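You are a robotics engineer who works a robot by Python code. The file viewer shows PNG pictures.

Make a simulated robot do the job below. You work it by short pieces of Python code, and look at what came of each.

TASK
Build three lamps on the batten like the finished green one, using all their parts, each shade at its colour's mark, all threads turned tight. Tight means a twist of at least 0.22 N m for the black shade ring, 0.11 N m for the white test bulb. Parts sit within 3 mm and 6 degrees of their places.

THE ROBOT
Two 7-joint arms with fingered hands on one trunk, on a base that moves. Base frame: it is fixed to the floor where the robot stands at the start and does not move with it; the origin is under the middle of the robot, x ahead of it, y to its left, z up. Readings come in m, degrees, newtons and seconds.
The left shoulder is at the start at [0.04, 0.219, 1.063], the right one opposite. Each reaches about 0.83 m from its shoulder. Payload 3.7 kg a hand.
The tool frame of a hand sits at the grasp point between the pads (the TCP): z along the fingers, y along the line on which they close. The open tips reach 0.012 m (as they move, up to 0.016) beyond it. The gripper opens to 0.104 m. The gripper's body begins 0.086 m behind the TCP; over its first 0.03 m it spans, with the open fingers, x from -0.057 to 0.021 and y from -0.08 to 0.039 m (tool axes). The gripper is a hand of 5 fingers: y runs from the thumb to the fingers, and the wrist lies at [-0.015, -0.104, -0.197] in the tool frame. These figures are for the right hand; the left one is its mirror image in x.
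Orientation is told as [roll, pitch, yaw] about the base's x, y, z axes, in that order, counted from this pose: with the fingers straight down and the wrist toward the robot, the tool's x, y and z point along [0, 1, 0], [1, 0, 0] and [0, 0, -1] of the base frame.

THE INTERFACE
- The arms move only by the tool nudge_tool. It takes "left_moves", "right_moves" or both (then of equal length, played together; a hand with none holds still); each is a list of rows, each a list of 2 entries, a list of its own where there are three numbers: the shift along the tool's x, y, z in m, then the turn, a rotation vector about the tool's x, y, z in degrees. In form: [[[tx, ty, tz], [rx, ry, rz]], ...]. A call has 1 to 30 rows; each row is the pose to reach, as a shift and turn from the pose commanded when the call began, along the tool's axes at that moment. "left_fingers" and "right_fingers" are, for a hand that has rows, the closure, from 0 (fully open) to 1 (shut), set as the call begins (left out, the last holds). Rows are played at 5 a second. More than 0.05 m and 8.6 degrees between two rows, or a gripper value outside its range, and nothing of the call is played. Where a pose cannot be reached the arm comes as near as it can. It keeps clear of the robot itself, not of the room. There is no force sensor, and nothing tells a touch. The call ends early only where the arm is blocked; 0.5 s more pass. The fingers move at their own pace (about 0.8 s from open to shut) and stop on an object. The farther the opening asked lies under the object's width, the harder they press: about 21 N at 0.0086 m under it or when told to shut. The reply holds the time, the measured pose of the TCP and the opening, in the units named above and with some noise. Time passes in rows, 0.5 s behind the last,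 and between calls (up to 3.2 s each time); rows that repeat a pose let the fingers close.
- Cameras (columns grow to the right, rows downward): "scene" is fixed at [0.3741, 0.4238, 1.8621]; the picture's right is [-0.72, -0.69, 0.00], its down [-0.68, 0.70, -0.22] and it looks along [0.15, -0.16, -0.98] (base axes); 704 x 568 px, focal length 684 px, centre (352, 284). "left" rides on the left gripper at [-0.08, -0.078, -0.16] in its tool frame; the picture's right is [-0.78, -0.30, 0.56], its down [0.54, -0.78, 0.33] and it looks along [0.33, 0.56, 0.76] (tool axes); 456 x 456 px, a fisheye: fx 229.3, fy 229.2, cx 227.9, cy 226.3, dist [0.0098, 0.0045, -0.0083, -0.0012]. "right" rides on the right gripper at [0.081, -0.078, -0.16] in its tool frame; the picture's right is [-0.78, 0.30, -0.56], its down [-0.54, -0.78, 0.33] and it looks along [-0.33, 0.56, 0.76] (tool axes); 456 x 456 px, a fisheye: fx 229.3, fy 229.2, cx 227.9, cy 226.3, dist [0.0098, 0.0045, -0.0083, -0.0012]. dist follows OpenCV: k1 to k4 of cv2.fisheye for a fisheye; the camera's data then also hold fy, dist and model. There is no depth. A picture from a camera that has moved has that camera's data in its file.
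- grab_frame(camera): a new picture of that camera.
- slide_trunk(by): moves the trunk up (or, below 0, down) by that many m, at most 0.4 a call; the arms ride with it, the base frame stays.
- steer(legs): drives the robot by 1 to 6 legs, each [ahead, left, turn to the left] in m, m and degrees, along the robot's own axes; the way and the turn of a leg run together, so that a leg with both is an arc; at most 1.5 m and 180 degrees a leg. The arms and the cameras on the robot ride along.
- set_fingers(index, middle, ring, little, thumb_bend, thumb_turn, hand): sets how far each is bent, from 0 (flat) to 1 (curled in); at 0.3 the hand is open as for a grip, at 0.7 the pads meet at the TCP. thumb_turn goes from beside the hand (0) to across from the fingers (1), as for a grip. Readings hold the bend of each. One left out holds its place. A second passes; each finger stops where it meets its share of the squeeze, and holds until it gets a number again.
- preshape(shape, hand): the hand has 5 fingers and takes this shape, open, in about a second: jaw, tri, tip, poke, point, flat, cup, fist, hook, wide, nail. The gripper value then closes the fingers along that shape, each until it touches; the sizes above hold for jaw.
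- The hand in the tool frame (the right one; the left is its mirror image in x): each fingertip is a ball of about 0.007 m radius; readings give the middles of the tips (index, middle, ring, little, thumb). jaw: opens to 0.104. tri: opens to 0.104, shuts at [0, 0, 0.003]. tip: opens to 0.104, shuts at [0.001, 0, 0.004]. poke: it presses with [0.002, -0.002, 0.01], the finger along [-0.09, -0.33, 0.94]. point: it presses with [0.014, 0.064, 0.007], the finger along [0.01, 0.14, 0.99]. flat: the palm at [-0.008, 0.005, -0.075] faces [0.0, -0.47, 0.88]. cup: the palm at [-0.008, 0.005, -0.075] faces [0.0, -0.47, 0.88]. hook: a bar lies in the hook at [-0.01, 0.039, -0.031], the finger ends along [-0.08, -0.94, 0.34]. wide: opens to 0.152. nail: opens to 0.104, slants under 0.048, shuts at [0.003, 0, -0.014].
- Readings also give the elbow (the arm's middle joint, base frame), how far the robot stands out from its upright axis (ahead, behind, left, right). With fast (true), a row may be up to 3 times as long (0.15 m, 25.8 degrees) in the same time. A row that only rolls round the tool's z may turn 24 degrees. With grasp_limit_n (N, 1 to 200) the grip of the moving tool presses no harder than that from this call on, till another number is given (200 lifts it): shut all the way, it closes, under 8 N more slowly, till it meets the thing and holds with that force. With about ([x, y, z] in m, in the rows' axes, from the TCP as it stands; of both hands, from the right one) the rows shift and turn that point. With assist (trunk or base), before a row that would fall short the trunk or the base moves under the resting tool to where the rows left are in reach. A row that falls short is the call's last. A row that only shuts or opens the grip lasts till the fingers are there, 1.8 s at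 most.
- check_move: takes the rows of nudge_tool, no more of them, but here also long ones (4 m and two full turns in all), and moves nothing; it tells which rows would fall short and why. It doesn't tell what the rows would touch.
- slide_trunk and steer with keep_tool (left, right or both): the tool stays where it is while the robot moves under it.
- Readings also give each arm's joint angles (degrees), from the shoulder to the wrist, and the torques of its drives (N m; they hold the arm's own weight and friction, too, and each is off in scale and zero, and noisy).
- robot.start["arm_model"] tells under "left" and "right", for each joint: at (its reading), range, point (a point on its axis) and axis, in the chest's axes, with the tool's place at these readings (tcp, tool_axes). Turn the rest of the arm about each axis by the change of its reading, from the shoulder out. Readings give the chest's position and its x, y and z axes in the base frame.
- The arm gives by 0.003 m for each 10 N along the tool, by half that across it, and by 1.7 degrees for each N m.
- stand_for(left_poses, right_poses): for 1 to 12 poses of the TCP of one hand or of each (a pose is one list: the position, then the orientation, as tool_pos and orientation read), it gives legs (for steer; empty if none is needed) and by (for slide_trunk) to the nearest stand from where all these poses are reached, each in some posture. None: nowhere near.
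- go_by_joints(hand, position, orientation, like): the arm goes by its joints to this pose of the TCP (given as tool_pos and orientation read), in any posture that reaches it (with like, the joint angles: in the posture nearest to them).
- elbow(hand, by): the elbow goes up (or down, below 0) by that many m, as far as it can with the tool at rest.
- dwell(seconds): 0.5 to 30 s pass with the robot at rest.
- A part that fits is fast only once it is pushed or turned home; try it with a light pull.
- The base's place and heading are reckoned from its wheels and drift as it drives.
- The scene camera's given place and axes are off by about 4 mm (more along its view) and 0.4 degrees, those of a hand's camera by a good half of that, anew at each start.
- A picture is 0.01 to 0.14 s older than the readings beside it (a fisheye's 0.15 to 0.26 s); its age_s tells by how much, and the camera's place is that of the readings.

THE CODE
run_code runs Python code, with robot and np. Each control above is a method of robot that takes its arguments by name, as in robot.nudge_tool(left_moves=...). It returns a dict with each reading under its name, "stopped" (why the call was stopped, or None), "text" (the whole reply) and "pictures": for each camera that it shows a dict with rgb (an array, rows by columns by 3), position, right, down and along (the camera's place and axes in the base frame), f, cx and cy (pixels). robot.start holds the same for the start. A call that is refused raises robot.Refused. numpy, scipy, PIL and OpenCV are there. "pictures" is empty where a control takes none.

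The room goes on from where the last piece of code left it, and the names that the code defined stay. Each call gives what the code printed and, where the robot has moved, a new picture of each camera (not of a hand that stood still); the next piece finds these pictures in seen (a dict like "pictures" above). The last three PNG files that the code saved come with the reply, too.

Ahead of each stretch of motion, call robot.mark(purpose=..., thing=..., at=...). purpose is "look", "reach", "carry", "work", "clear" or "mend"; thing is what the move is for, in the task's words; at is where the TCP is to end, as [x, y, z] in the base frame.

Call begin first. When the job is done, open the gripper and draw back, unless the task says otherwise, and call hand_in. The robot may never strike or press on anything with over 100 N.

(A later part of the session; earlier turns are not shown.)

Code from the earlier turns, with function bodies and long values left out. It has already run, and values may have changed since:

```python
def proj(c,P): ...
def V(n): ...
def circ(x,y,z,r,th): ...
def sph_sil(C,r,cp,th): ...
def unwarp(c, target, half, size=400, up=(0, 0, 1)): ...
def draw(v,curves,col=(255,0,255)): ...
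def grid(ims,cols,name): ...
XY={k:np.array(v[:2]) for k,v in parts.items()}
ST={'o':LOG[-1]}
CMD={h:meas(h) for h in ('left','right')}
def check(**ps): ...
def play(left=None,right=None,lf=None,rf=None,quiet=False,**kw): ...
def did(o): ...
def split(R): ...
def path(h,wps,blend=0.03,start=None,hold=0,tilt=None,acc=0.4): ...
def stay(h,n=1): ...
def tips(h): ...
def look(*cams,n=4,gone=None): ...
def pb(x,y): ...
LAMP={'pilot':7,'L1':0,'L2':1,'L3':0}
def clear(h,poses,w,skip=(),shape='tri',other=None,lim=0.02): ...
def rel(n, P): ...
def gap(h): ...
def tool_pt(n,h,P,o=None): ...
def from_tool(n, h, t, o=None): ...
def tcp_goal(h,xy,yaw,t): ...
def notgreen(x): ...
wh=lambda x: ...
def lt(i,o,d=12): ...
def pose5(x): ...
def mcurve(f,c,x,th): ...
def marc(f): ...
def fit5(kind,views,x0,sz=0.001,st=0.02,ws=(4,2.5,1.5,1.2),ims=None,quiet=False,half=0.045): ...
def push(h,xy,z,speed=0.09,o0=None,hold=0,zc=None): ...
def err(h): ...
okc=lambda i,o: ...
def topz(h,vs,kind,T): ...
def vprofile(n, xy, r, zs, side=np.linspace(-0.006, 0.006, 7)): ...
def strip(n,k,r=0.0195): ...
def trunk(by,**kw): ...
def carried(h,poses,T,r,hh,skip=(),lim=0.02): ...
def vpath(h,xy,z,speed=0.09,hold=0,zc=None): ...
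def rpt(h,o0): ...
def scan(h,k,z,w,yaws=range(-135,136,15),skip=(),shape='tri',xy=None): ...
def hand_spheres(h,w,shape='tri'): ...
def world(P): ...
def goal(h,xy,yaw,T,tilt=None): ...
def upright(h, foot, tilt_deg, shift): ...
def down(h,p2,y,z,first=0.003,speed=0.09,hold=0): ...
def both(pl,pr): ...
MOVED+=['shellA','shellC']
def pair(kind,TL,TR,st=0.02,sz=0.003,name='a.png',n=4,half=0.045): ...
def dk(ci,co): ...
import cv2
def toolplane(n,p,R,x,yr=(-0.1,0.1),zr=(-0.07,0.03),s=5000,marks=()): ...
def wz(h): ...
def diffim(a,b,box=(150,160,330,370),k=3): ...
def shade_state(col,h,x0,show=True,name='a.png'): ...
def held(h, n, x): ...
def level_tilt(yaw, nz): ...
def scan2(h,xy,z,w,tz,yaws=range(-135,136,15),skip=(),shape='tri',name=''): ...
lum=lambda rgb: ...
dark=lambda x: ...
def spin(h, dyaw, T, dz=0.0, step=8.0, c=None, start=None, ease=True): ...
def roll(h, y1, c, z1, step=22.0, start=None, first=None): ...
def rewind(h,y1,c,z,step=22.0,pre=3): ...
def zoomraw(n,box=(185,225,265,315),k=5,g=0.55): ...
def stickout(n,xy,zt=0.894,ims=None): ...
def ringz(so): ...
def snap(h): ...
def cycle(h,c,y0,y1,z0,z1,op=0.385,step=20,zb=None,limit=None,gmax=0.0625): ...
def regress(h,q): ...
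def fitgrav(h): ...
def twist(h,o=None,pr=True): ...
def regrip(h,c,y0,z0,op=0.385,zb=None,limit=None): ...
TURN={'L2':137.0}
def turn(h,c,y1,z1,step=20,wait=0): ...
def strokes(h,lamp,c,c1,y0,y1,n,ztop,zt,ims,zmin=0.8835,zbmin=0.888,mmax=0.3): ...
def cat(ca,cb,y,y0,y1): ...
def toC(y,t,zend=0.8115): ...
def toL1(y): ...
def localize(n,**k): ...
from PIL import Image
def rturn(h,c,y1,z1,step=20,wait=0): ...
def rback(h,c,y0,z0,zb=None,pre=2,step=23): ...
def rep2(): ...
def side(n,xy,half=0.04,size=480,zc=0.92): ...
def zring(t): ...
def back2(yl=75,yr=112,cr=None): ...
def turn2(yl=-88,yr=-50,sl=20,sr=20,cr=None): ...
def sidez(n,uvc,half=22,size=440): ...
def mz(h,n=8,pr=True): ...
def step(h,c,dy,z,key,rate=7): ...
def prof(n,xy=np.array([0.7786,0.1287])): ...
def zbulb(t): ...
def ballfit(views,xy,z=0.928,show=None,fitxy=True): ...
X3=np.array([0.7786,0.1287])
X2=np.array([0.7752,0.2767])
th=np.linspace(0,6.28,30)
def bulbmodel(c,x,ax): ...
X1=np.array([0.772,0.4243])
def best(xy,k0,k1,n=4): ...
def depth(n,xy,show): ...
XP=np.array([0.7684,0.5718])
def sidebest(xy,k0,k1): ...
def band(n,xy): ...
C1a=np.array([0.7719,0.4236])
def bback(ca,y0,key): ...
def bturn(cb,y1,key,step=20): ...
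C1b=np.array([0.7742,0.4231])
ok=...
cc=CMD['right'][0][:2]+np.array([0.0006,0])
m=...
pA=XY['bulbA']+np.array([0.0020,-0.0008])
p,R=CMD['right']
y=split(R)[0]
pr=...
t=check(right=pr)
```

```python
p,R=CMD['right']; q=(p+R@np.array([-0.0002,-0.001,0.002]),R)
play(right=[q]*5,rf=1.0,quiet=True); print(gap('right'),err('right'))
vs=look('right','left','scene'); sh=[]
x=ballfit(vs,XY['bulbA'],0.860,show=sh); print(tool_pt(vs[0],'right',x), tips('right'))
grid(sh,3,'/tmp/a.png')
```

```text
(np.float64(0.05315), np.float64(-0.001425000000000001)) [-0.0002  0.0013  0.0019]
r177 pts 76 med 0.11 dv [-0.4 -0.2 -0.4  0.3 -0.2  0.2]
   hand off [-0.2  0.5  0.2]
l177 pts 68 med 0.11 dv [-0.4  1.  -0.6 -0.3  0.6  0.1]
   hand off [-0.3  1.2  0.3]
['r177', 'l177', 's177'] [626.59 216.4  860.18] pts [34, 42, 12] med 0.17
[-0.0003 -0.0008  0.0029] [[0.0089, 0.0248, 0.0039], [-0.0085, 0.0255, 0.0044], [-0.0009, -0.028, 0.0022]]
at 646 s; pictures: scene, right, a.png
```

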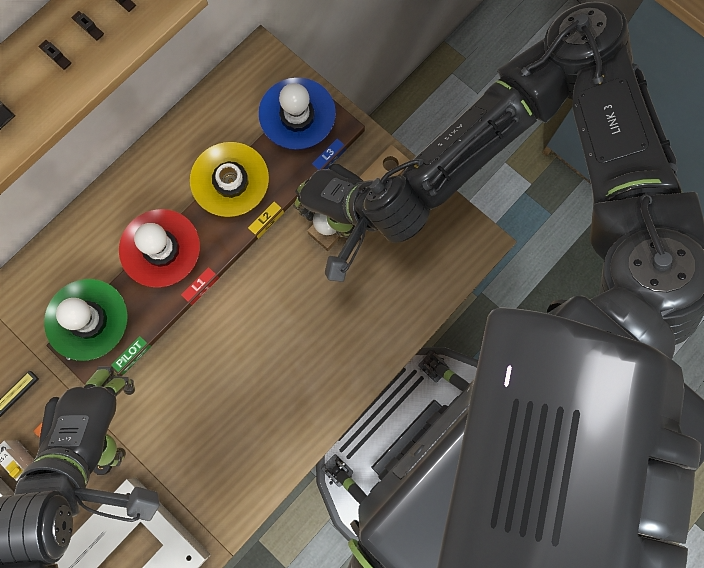

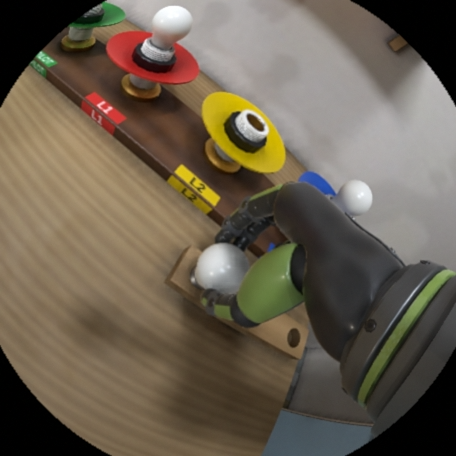

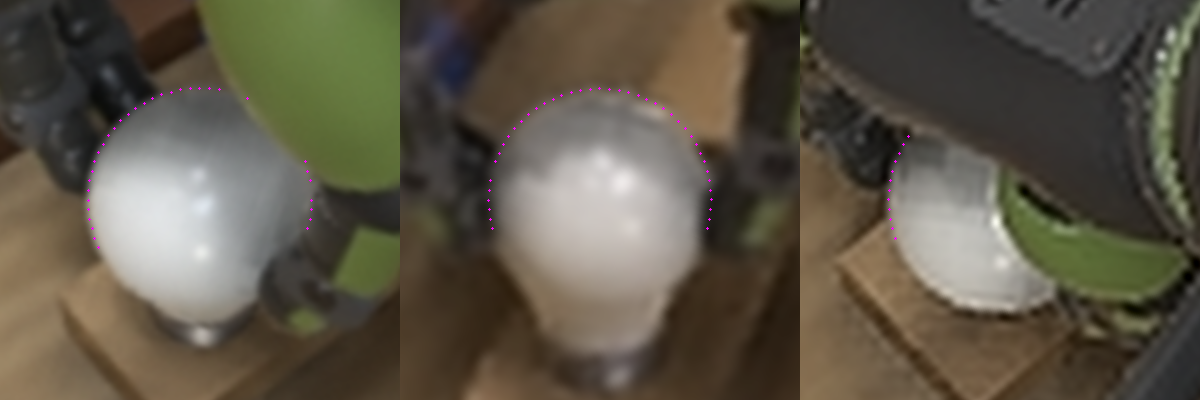

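```python
C2=np.array([0.7748,0.2753]); q=CMD['right'][0]
pr=path('right',[(q[0],q[1],0.90,8,0.25,0.004),(q[0],q[1],0.975,12,0.7,0.05),(C2[0],C2[1],0.975,68,0.9,0.012),(C2[0],C2[1],0.960,72,0.3)],hold=1)
clear('right',pr,0.045,skip=('bulbA',),lim=0.06); t=check(right=pr); print(len(pr),t[:30])
robot.mark(purpose='carry',thing='white test bulb',at=[C2[0],C2[1],0.960])
if t.startswith('every'):
    play(right=pr); oR=ST['o']; MOVED.append('bulbA') if isinstance(MOVED,list) else MOVED.add('bulbA')
    vs=look('right','left','scene',n=8)
    x=ballfit(vs,X2,0.957); print(tool_pt(vs[0],'right',x))
    grid([draw(unwarp(V(n),x-[0,0,0.03],0.045,600),bulbmodel(V(n),x,np.array([0,0,1.]))+[circ(*X2,0.894,0.0135,th)]) for n in vs],3,'/tmp/a.png')
```

```text
right 18 rows; near: {'shelf': (35, 16, 15), 'batten': (54, 0, 3), 'rack': (38, 0, 0), 'L2': (49, 0, 5)} ik 0.0 q [83, 30, -89, 76, 103, -54, -32]
18 every row is in reach
right fi
t 650.1 rows 18 right [0.7747, 0.2758, 0.96] yaw 71.8 lean [ 0.1 -0. ] err [-0.1  0.5  0. ] open 0.0356 q [82, 31, -87, 78, 101, -54, -31] tq [16.75, -0.32, 6.76, 0.98, 0.28, 0.63, 0.08] chest z 1.212
r178 pts 117 med 0.14 dv [ 1.4 -2.1 -0.5 -2.5  5.4 10.1]
   hand off [0.3 1.8 1.9]
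l178 pts 72 med 0.12 dv [-0.2  0.9 -0.6 -0.8  0.4 -0.2]
   hand off [-0.4  1.   0.2]
['r178', 'l178', 's178'] [775.22 277.11 958.72] pts [37, 33, 30] med 0.19
[ 0.0004 -0.0002  0.0034]
at 650 s; pictures: scene, right, a.png
```

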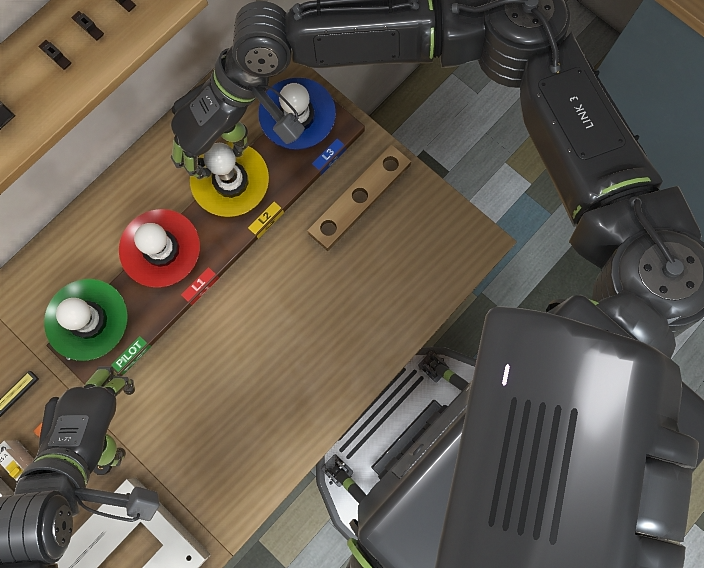

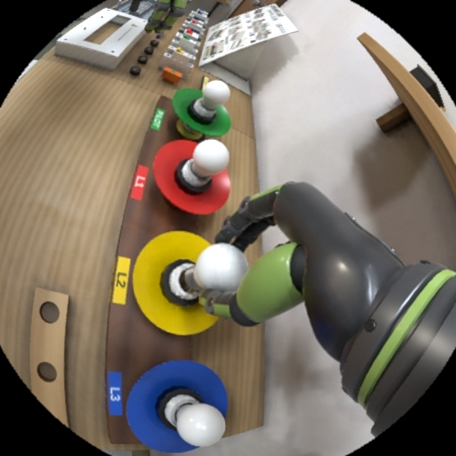

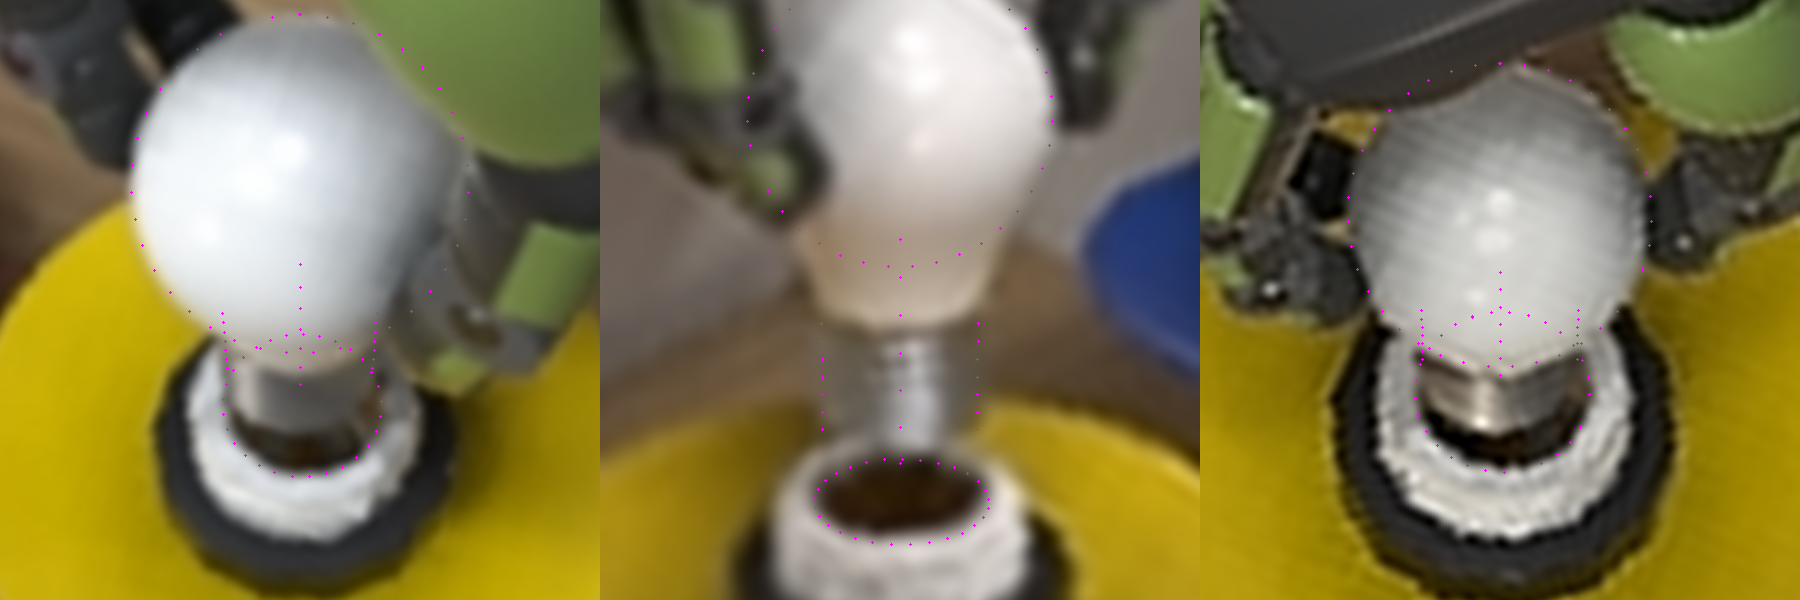

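```python
robot.mark(purpose='carry',thing='white test bulb',at=[C2[0],C2[1],0.9345])
a=path('right',[(*C2,0.942,72,0.1)],acc=1); a+=path('right',[(*C2,0.9345,72,0.045)],start=a[-1],acc=2,hold=1)
play(right=a,quiet=True); rpt('right',oR); twist('right')
vs=look('right','left','scene',n=8)
x=ballfit(vs,X2,0.934); print(tool_pt(vs[0],'right',x))
grid([draw(unwarp(V(n),x-[0,0,0.02],0.045,600),bulbmodel(V(n),x,np.array([0,0,1.]))+[circ(*X2,0.894,0.0135,th)]) for n in vs],3,'/tmp/a.png')
```

```text
right t 652.4 at [0.7755, 0.2764, 0.9359] err [0.7 1.1 1.4] lean [ 0.1 -0.3] F [-8.1 -2.3  6.4] gap [ 0.0525 -0.0017]
   t 652.4 yaw 72 F [-2.2 -1.8  5.4] M [-0.04 -0.29 -0.33] sdMz 0.11 d7 0.17
r179 pts 110 med 0.15 dv [ 1.5 -0.9  2.4  2.1  0.4 -0.1]
   hand off [ 2.2  1.9 -0.7]
l179 pts 72 med 0.14 dv [-0.3  1.1 -0.4 -0.5  0.2 -0.5]
   hand off [-0.3  1.2  0.1]
['r179', 'l179', 's179'] [775.53 276.76 935.  ] pts [35, 28, 34] med 0.18
[ 0.0014 -0.0025  0.0003]
at 652 s; pictures: scene, right, a.png
```

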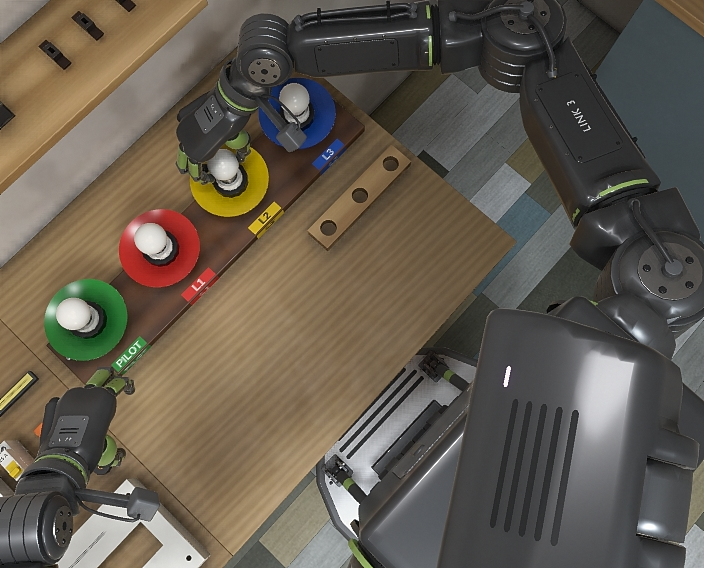

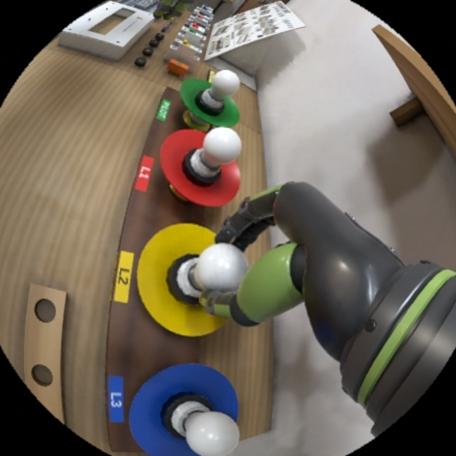

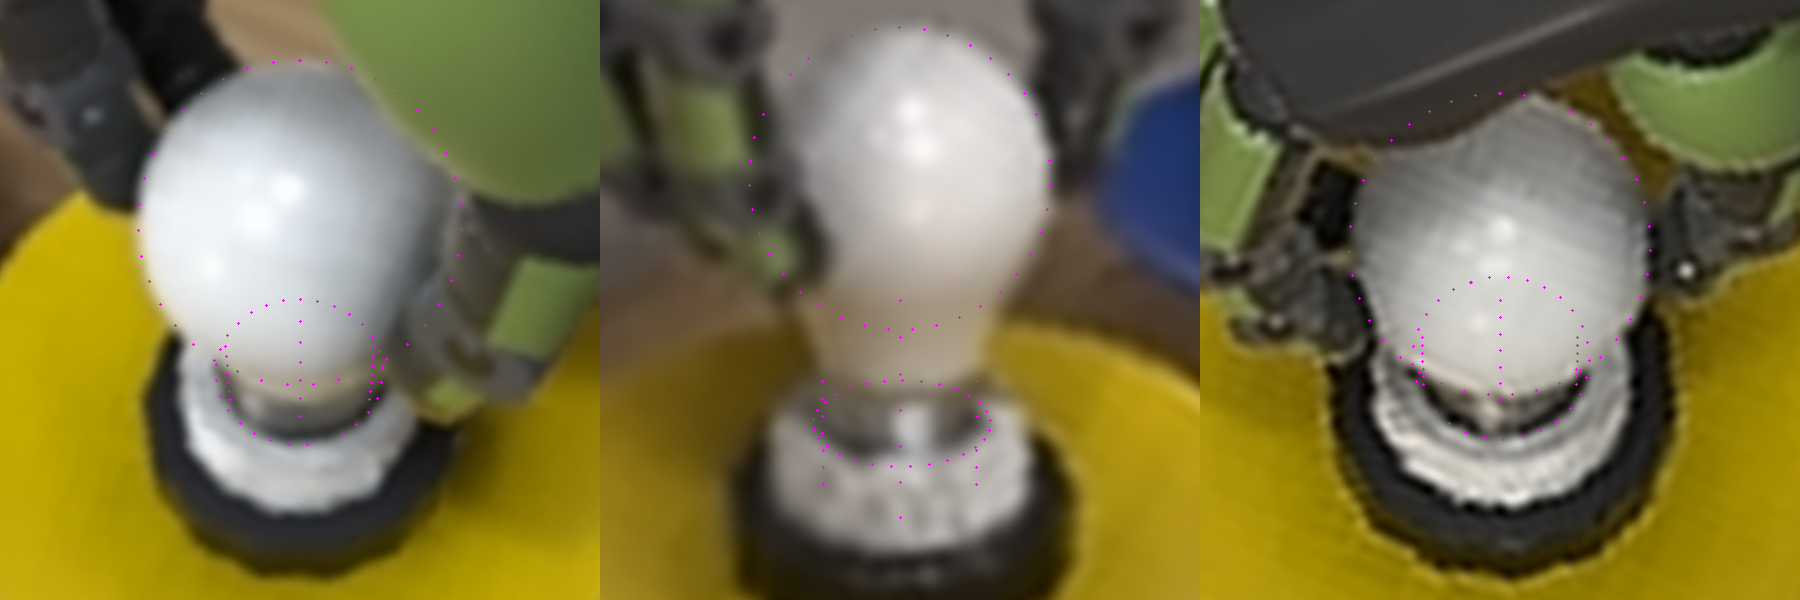

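```python
C2a=np.array([0.7752,0.2757]); C2b=np.array([0.7765,0.2756]); TURN['b2']=122
ps=rturn('right',C2b,-50,0.9335,step=18)
clear('right',ps,0.045,skip=('L2',),lim=0.08); t=check(right=ps); print(len(ps),t[:30])
robot.mark(purpose='work',thing='white test bulb',at=[C2b[0],C2b[1],0.9335])
if t.startswith('every'):
    play(right=ps); rpt('right',oR); twist('right')
    vs=look('right','left',n=8)
    x=ballfit(vs[1:],X2,0.934,fitxy=False)
    grid([draw(unwarp(V(n),np.r_[X2,0.915],0.045,600),[circ(*X2,0.894,0.0135,th),sph_sil(np.r_[X2,0.934],0.0222,np.asarray(V(n)['position']),th)]) for n in vs],2,'/tmp/a.png')
```

```text
right 8 rows; near: {'shelf': (33, 7, 23), 'L1': (68, 0, 0), 'L3': (68, 7, 3)} ik 0.0 q [83, 9, -95, 77, 52, -101, 117]
8 every row is in reach
right fi
t 654.4 rows 8 right [0.7777, 0.2744, 0.9352] yaw -50.2 lean [-0.2  0.2] err [ 1.2 -1.2  1.7] open 0.0355 q [80, 10, -91, 78, 48, -103, 116] tq [14.22, -1.83, 4.94, 1.23, -0.13, 0.38, 0.08] chest z 1.2143
  right t 654.4 at [0.7777, 0.2744, 0.9352] err [ 1.2 -1.2  1.7] lean [-0.2  0.2] F [ 0.4 -3.9  5.9] gap [ 0.0538 -0.002 ]
   t 654.4 yaw -50 F [ 0.2 -2.5  3.9] M [-0.09  0.07  0.02] sdMz 0.11 d7 -0.07
r180 not localised
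   hand off [0. 0. 0.]
l180 pts 72 med 0.11 dv [-0.2  1.  -0.7 -0.9  0.3 -0.5]
   hand off [-0.5  1.1  0.3]
['l180'] [775.2  276.7  934.18] pts [21] med 0.30
at 654 s; pictures: scene, right, a.png
```

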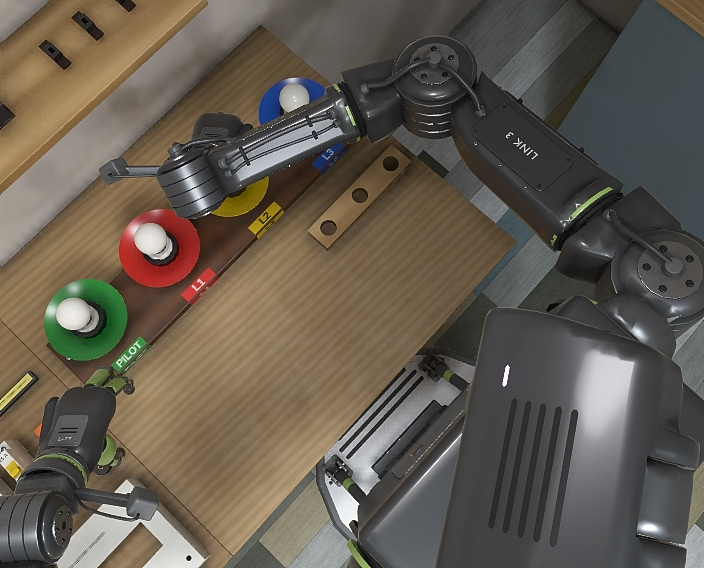

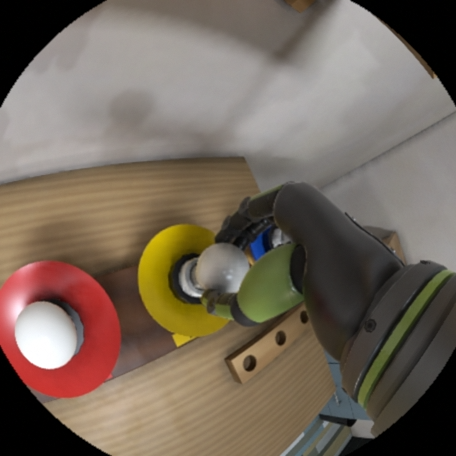

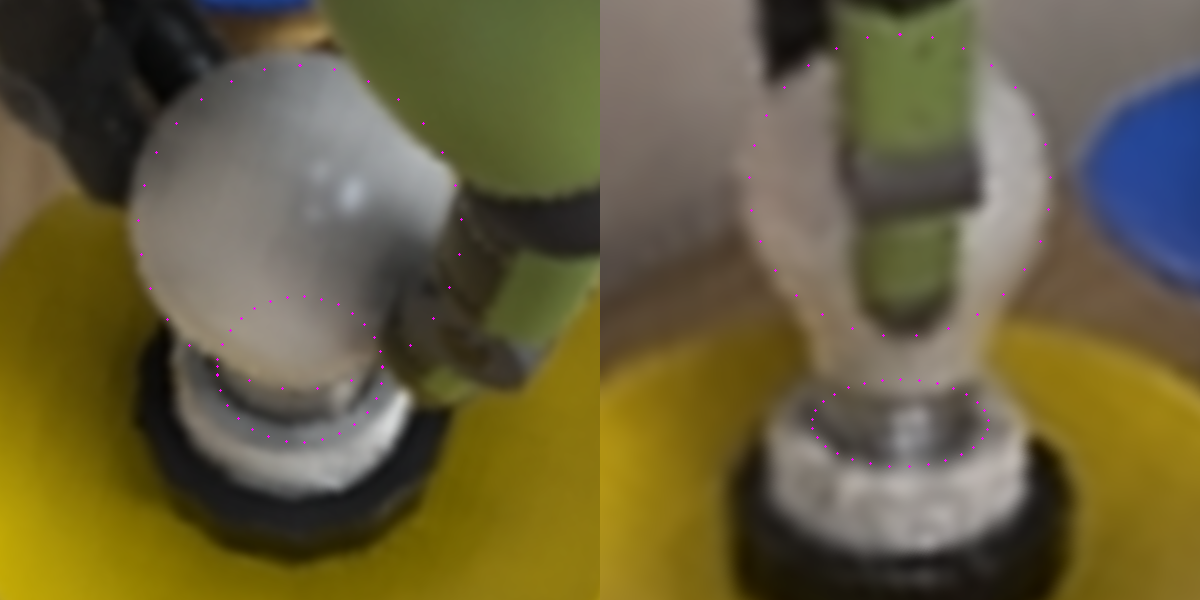

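```python
C2b=np.array([0.7771,0.2750])
robot.mark(purpose='work',thing='white test bulb',at=[C2b[0],C2b[1],0.932])
for i in range(3):
    bback(C2a,74,'b2'); m=bturn(C2b,-48,'b2')
    n=snap('left'); localize(n); ballfit([n],X2,0.9354-TURN['b2']/360*0.0036,fitxy=False)
    if m>0.35 or ST['o']['stopped'] or np.abs(err('right')).max()>0.005: break
grid([draw(unwarp(V(n),np.r_[X2,0.915],0.045,500),[circ(*X2,0.894,0.0135,th),sph_sil(np.r_[X2,0.9305],0.0222,np.asarray(V(n)['position']),th)])],1,'/tmp/a.png')
```

```text
grip [ 0.054  -0.0035] [1.1 1.3 0.5]  | 244 t 660.4 gap [ 0.052  -0.0029] err [1.9 0.  0.3] Mz 0.09 t7 0.1 q [83, 11, -94, 79, 51, -100, 116] 
l181 pts 72 med 0.1 dv [ 0.   1.  -0.5 -1.4  0.9 -0.1]
['l181'] [775.2  276.7  932.89] pts [24] med 0.21
grip [ 0.0534 -0.0033] [0.7 1.7 0.6]  | 366 t 667.0 gap [ 0.0524 -0.0017] err [ 1.6 -0.4  0.7] Mz 0.02 t7 0.0 q [85, 11, -97, 79, 53, -99, 118] 
l182 pts 72 med 0.12 dv [-0.1  0.9 -0.5 -1.5  0.6  0.6]
['l182'] [775.2  276.7  931.88] pts [25] med 0.25
grip [ 0.0515 -0.0023] [-0.9  0.7 -1.6]  | 488 t 675.0 gap [ 0.0513 -0.0021] err [ 0.5 -0.7  0.3] Mz 0.14 t7 0.23 q [85, 11, -98, 79, 54, -98, 118] 
l183 pts 72 med 0.13 dv [-0.5  1.2 -0.7  0.2 -0.1 -0.8]
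['l183'] [775.2  276.7  930.62] pts [25] med 0.37
at 675 s; pictures: scene, right, a.png
```

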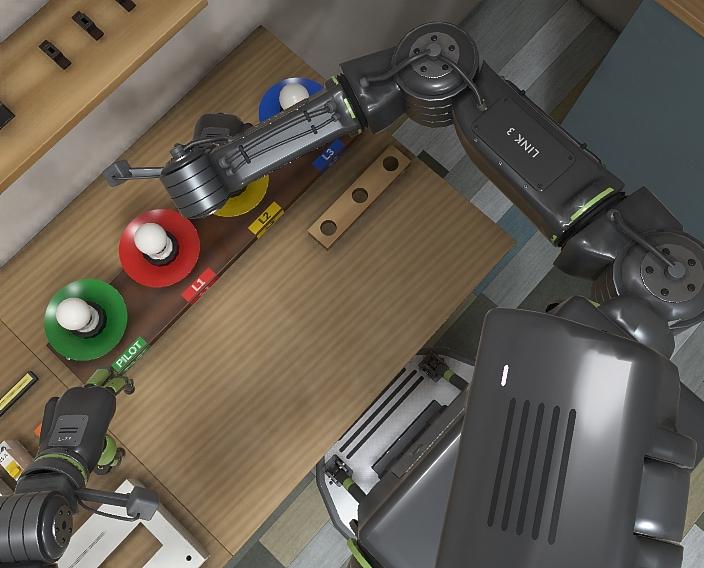

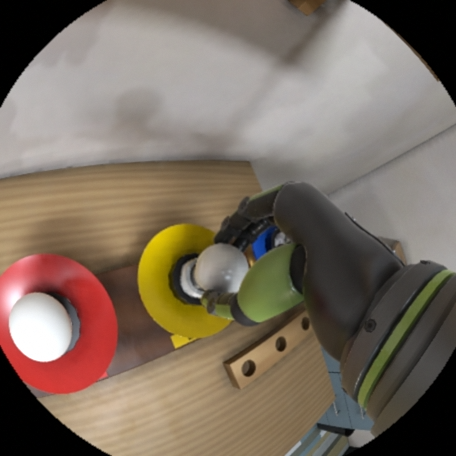

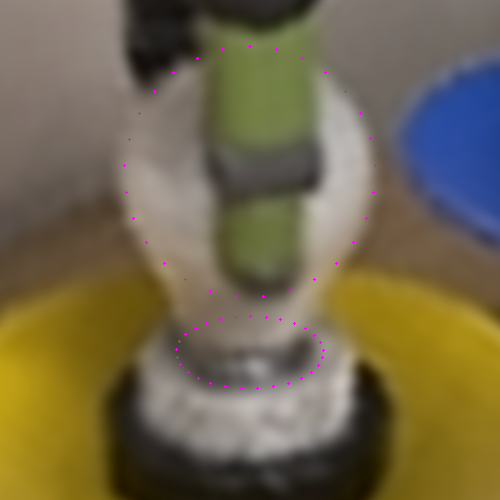

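```python
robot.mark(purpose='work',thing='white test bulb',at=[C2b[0],C2b[1],0.9298])
ok=True
for i in range(3):
    bback(C2a,74,'b2'); m=bturn(C2b,-48,'b2')
    n=snap('left'); localize(n); ballfit([n],X2,0.9354-TURN['b2']/360*0.0036,fitxy=False)
    if m>0.35 or ST['o']['stopped'] or np.abs(err('right')).max()>0.005: ok=False; break
if ok:
    bback(cat(C2a,C2b,62,74,-48),62,'b2'); m=bturn(cat(C2a,C2b,14,74,-48),14,'b2',step=14)
    n=snap('left'); localize(n); ballfit([n],X2,0.9354-TURN['b2']/360*0.0036,fitxy=False)
```

```text
grip [ 0.0528 -0.0037] [ 0.8  0.9 -0. ]  | 610 t 682.7 gap [ 0.0528 -0.0037] err [ 1.6 -2.   0.6] Mz 0.17 t7 0.03 q [86, 10, -99, 79, 55, -98, 118] 
l184 pts 72 med 0.13 dv [-0.3  1.1 -0.4 -1.2 -0.   0.5]
['l184'] [775.2  276.7  928.74] pts [25] med 0.15
grip [ 0.0526 -0.0028] [1.4 1.1 0.6]  | 732 t 689.7 gap [ 0.0514 -0.0023] err [ 1.6 -1.2  0.5] Mz 0.21 t7 0.21 q [86, 10, -99, 79, 55, -98, 118] 
l185 pts 72 med 0.13 dv [-0.4  1.2 -0.8 -0.1  0.1 -0.4]
['l185'] [775.2  276.7  928.33] pts [26] med 0.31
grip [ 0.0566 -0.0039] [0.6 1.3 0.3]  | 854 t 696.8 gap [ 0.0518 -0.0025] err [ 1.  -0.4 -0.9] Mz 0.04 t7 -0.09 q [84, 10, -97, 79, 52, -99, 118] 
l186 pts 72 med 0.13 dv [-0.6  1.2 -0.8 -0.2 -0.7 -1.1]
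['l186'] [775.2  276.7  925.98] pts [24] med 0.24
grip [ 0.0542 -0.0044] [1.2 2.1 0.6]  | 902 t 702.3 gap [ 0.0539 -0.0033] err [-0.1  0.2  1.1] Mz 0.33 t7 0.15 q [91, 28, -106, 95, 53, -55, 69] 
l187 pts 72 med 0.16 dv [-0.4  0.2 -0.8 -0.7 -1.3  0.3]
['l187'] [775.2  276.7  925.69] pts [37] med 0.15
at 702 s; pictures: scene, right
```

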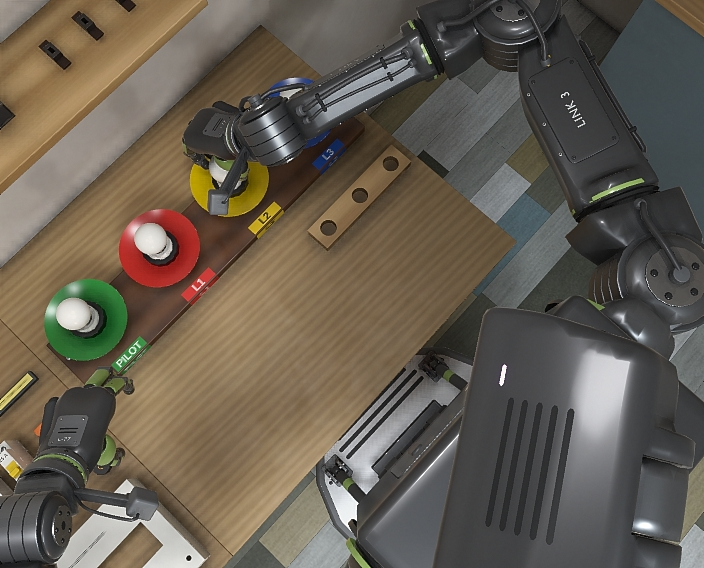

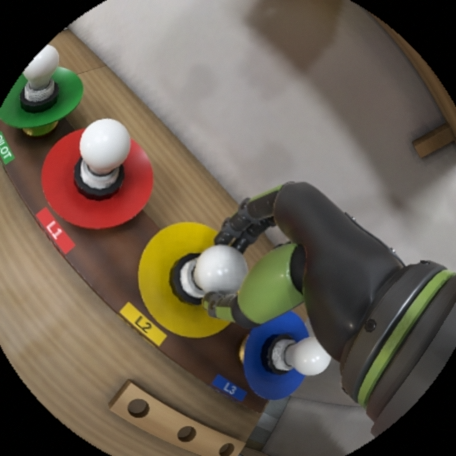

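```python
cc=CMD['right'][0][:2].copy()
robot.mark(purpose='work',thing='white test bulb',at=[cc[0],cc[1],0.9298])
m=step('right',cc,12,0.9298,'b2',rate=6)
for i in range(3):
    if m>0.42 or np.abs(err('right')[:2]).max()>0.0035: break
    m=step('right',cc,9,0.9298,'b2',rate=5)
```

```text
b2 914.0 t 703.2 Mz 0.46 t7 0.09 yaw lag 0.10 err [1.9 2.4 2. ] tips x [ 9.2 -7.2 -0.8] gap [ 0.0536 -0.0031]
at 703 s; pictures: scene, right
```

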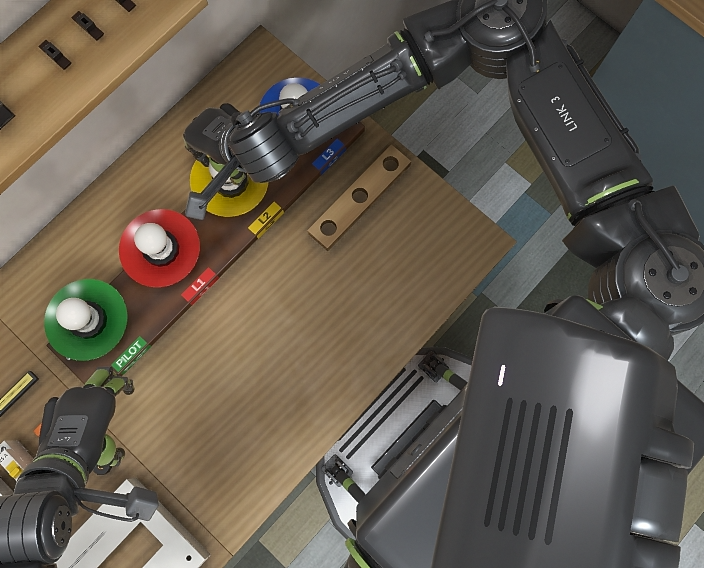

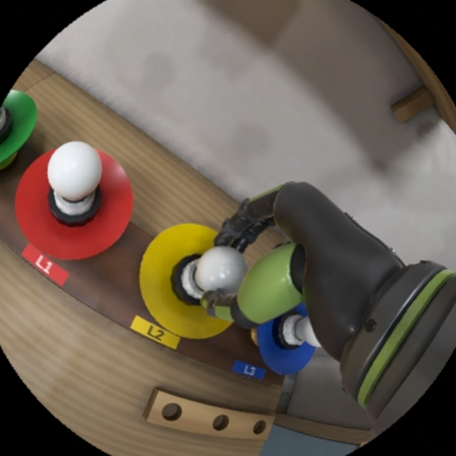

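```python
m=step('right',cc,7,0.9298,'b2',rate=4); twist('right')
```

```text
b2 921.0 t 703.9 Mz 0.35 t7 0.04 yaw lag 0.00 err [2.1 2.5 2.3] tips x [ 9.2 -7.2 -0.3] gap [ 0.0524 -0.0025] 
   t 703.9 yaw -5 F [ 5.   3.3 -3.8] M [0.16 0.06 0.35] sdMz 0.10 d7 -0.03
at 704 s; pictures: scene, right
```

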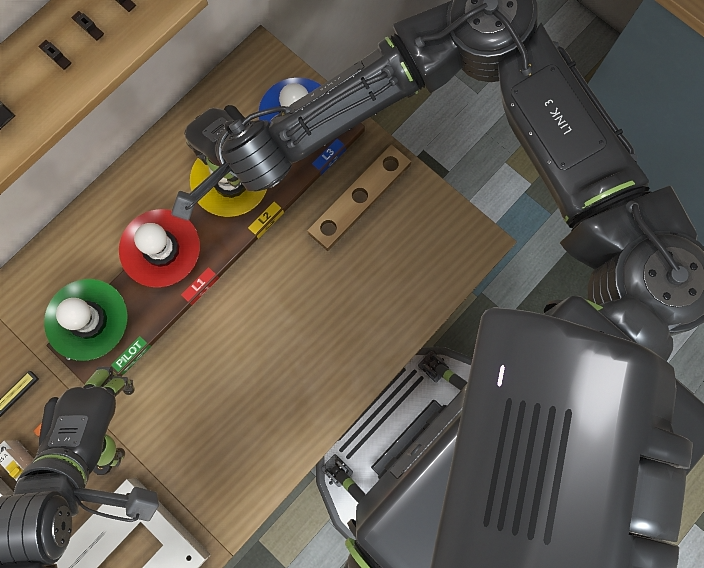

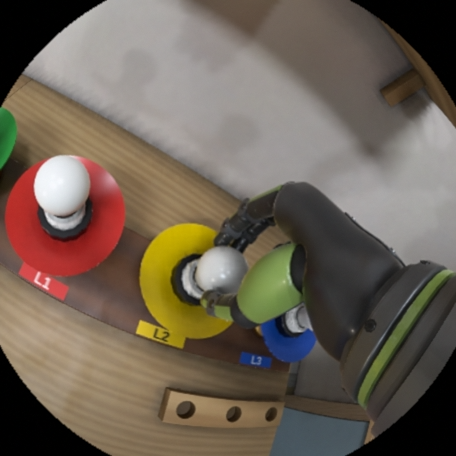

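```python
m=step('right',cc,10,0.9298,'b2',rate=5); twist('right')
o=robot.dwell(seconds=0.5); did(o); twist('right'); print(err('right')*1000,np.array(tips('right'))*1000)
vs=look('left','right',n=8)
for xy in (X1,X2,X3): ballfit(vs[:1],xy,0.926,fitxy=False)
```

```text
b2 931.0 t 704.7 Mz 0.65 t7 0.12 yaw lag 0.60 err [2.3 4.  1.7] tips x [ 8.6 -8.7 -0.7] gap [ 0.051  -0.0026] 
   t 704.7 yaw -14 F [ 5.3  4.3 -2.3] M [ 0.25 -0.17  0.65] sdMz 0.10 d7 -0.11
   t 705.2 yaw -14 F [ 6.6  5.3 -3.1] M [ 0.09 -0.02  0.44] sdMz 0.10 d7 -0.02
[2.1656 3.9443 1.7   ] [[  8.6  20.9   3.8]
 [ -8.7  25.    4.2]
 [ -0.7 -28.1   2.4]]
l188 pts 72 med 0.15 dv [-0.4  0.  -0.6 -0.3 -1.3 -0.1]
   hand off [-0.1  0.3  0.7]
r188 pts 29 med 0.09 dv [-0.1  0.2  0.3 -1.  -1.3  2.3]
   hand off [-0.1 -0.2 -0.4]
['l188'] [772.   424.3  926.15] pts [43] med 0.08
['l188'] [775.2  276.7  925.92] pts [18] med 0.16
['l188'] [778.6  128.7  925.71] pts [39] med 0.20
at 705 s; pictures: scene, right
```

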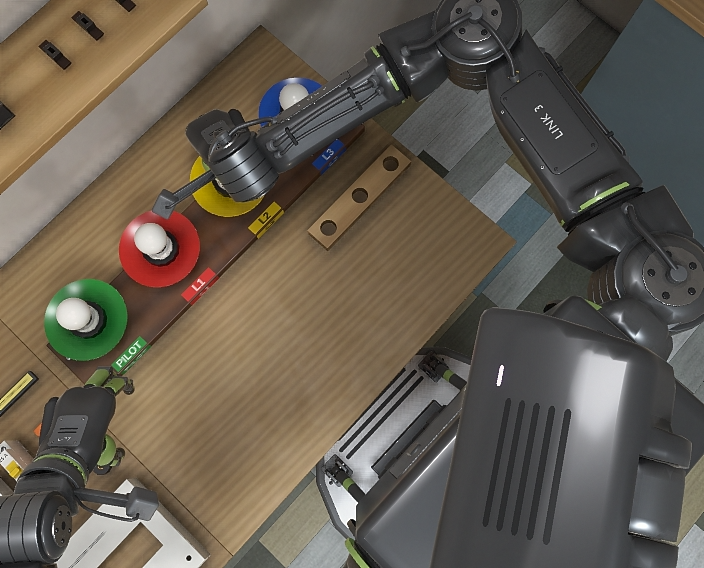

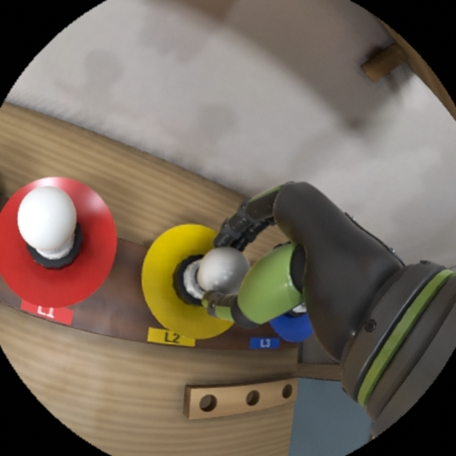

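```python
LAMP['L2']=7
p,R=CMD['right']; y=split(R)[0]; END=(0.60,0.12,1.0,40)
pr=stay('right',3)+path('right',[(p[0],p[1],0.995,y,0.6,0.018),(0.66,0.22,1.0,20,1.0,0.05),(*END,1.0)],hold=1)
clear('right',pr,0.104,lim=0.06); clear('right',pr[5:],0.104,lim=0.06); t=check(right=pr); print(len(pr),t[:30])
robot.mark(purpose='clear',thing='white test bulb',at=list(END[:3]))
if t.startswith('every'):
    play(right=pr,rf=0.0)
    vs=look('right','left','scene',n=8)
    for xy in (XP,X1,X2,X3): ballfit(vs,xy,0.926)
    ims=[]
    for n in (vs[0],vs[2]):
        for xy in (XP,X1,X2,X3):
            ims.append(draw(unwarp(V(n),np.r_[xy,0.885],0.08,450),[circ(*xy,0.881,0.060,th)]))
    grid(ims,4,'/tmp/a.png')
```

```text
right 16 rows; near: {'L2': (10, 0, 20)} ik 0.0 q [103, 77, -108, 133, 76, -49, 21]
right 11 rows; near: {'L2': (35, 2, 0)} ik 0.0 q [103, 77, -108, 133, 76, -49, 21]
16 every row is in reach
right fi
t 710.4 rows 16 right [0.5993, 0.1206, 0.9997] yaw 40.0 lean [-0.2 -0.3] err [-0.7  0.6 -0.3] open 0.0982 q [101, 77, -105, 134, 76, -50, 22] tq [8.18, -1.47, 5.72, 0.17, -0.3, 0.67, 0.03] chest z 1.2113
r189 pts 115 med 0.13 dv [ 0.9 -0.6  0.7  0.1  1.3 -0.1]
   hand off [1.2 0.3 0.2]
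l189 pts 72 med 0.14 dv [-0.3 -0.1 -0.6  2.  -0.2 -0.4]
   hand off [-0.2  0.1  0.7]
['r189', 'l189', 's189'] [768.64 571.76 926.68] pts [37, 0, 44] med 0.13
['r189', 'l189', 's189'] [772.08 424.41 926.2 ] pts [37, 43, 35] med 0.18
['r189', 'l189', 's189'] [774.88 276.88 926.12] pts [40, 43, 37] med 0.19
['r189', 'l189', 's189'] [779.26 128.72 925.63] pts [7, 37, 38] med 0.15
at 710 s; pictures: scene, right, a.png
```

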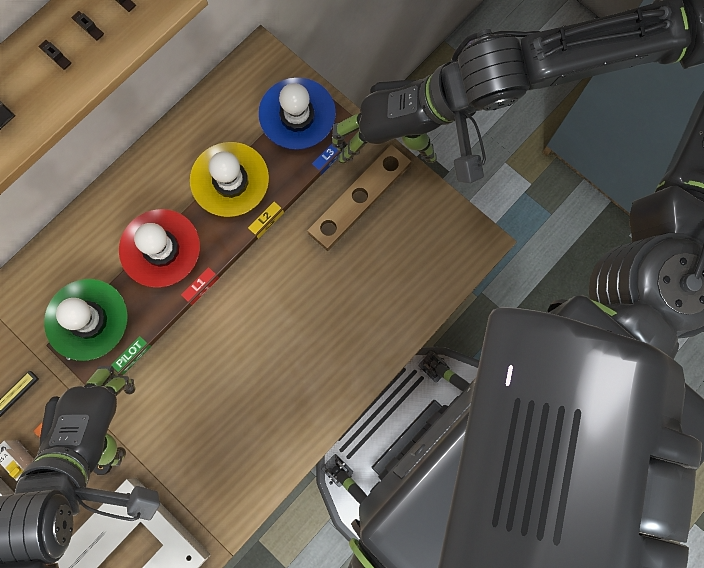

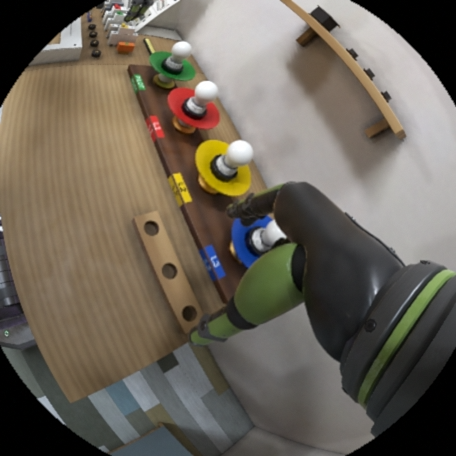

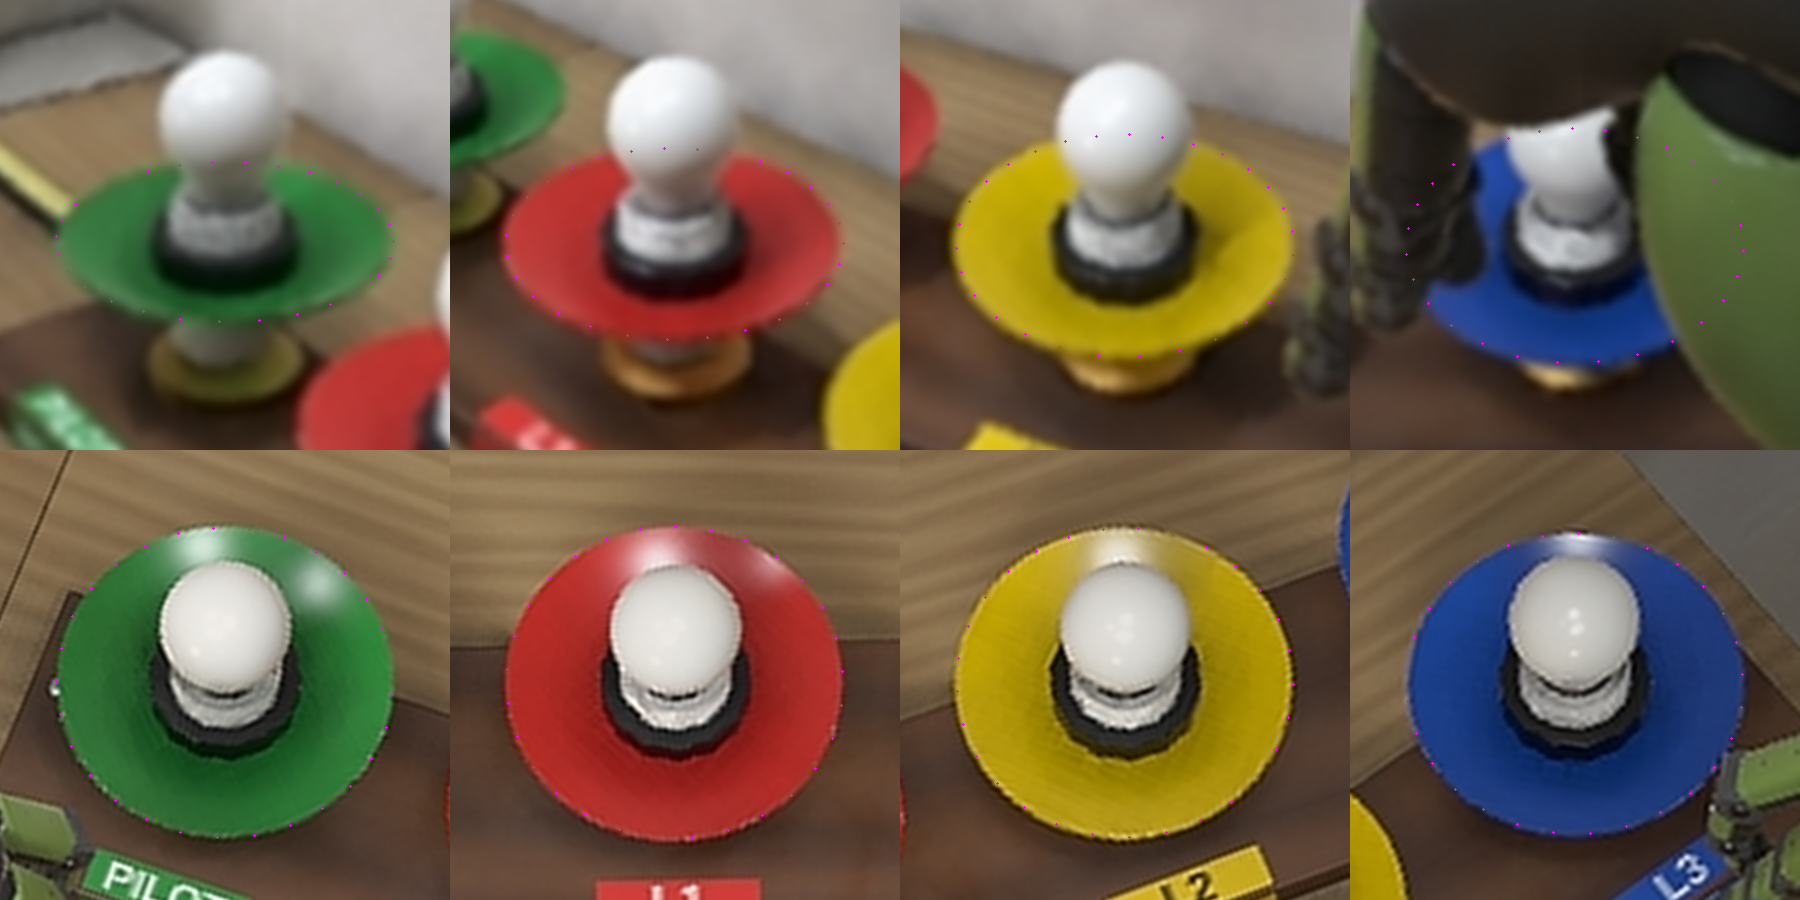

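```python
def top(n,x0=0.38,x1=1.0,y0=-0.02,y1=0.9,z=0.802,s=1000):
    c=V(n); X,Y=np.meshgrid(np.linspace(x1,x0,int((x1-x0)*s)),np.linspace(y1,y0,int((y1-y0)*s)),indexing='ij')
    uv=proj(c,np.stack([X,Y,np.full_like(X,z)],-1)).astype(np.float32); return cv2.remap(c['rgb'],uv[...,0],uv[...,1],cv2.INTER_CUBIC)
grid([top('s0'),top('s189')],2,'/tmp/a.png')
Image.fromarray(np.hstack([V('l189')['rgb'],V('l156')['rgb']])).save('/tmp/b.png')
print(ST['o']['left_opening'],ST['o']['right_opening'])
```

```text
0.0652 0.0982
at 710 s; pictures: a.png, b.png
```

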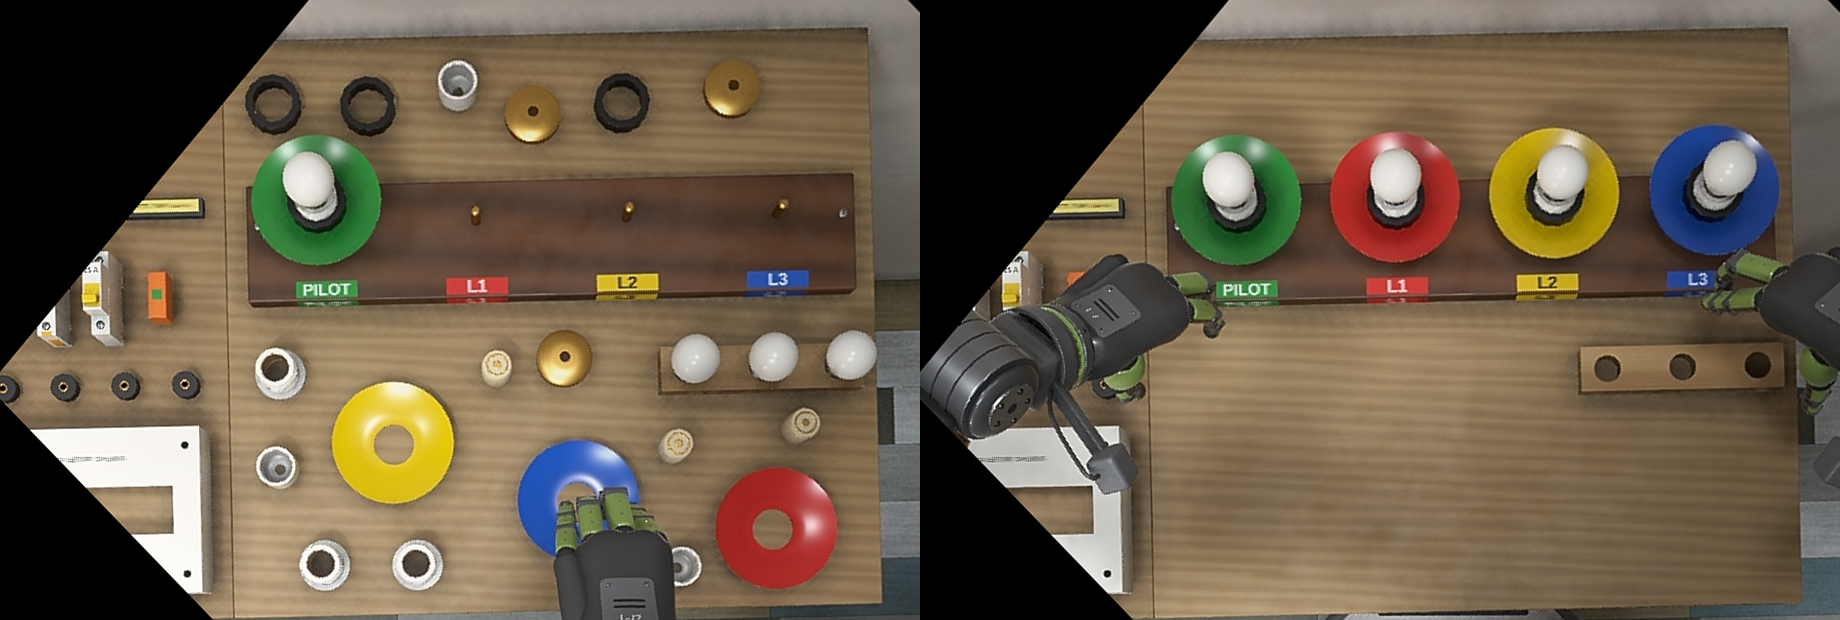

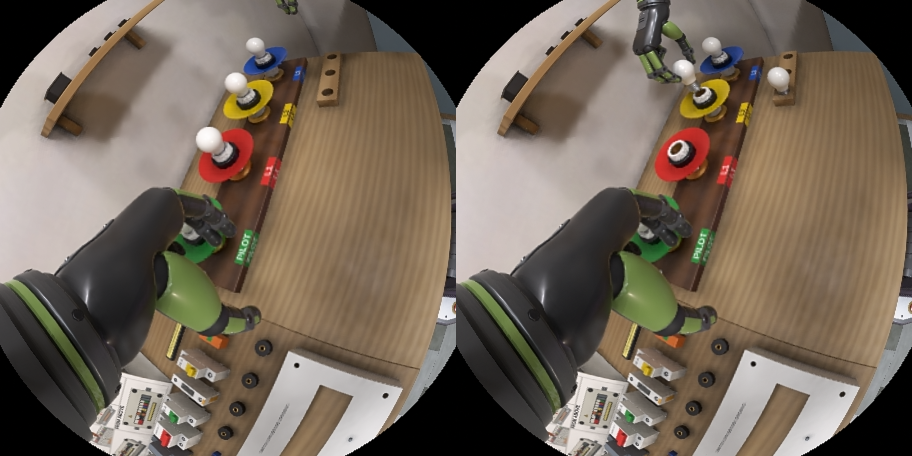

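Request:
hand_in()

```text
Handed in.
```

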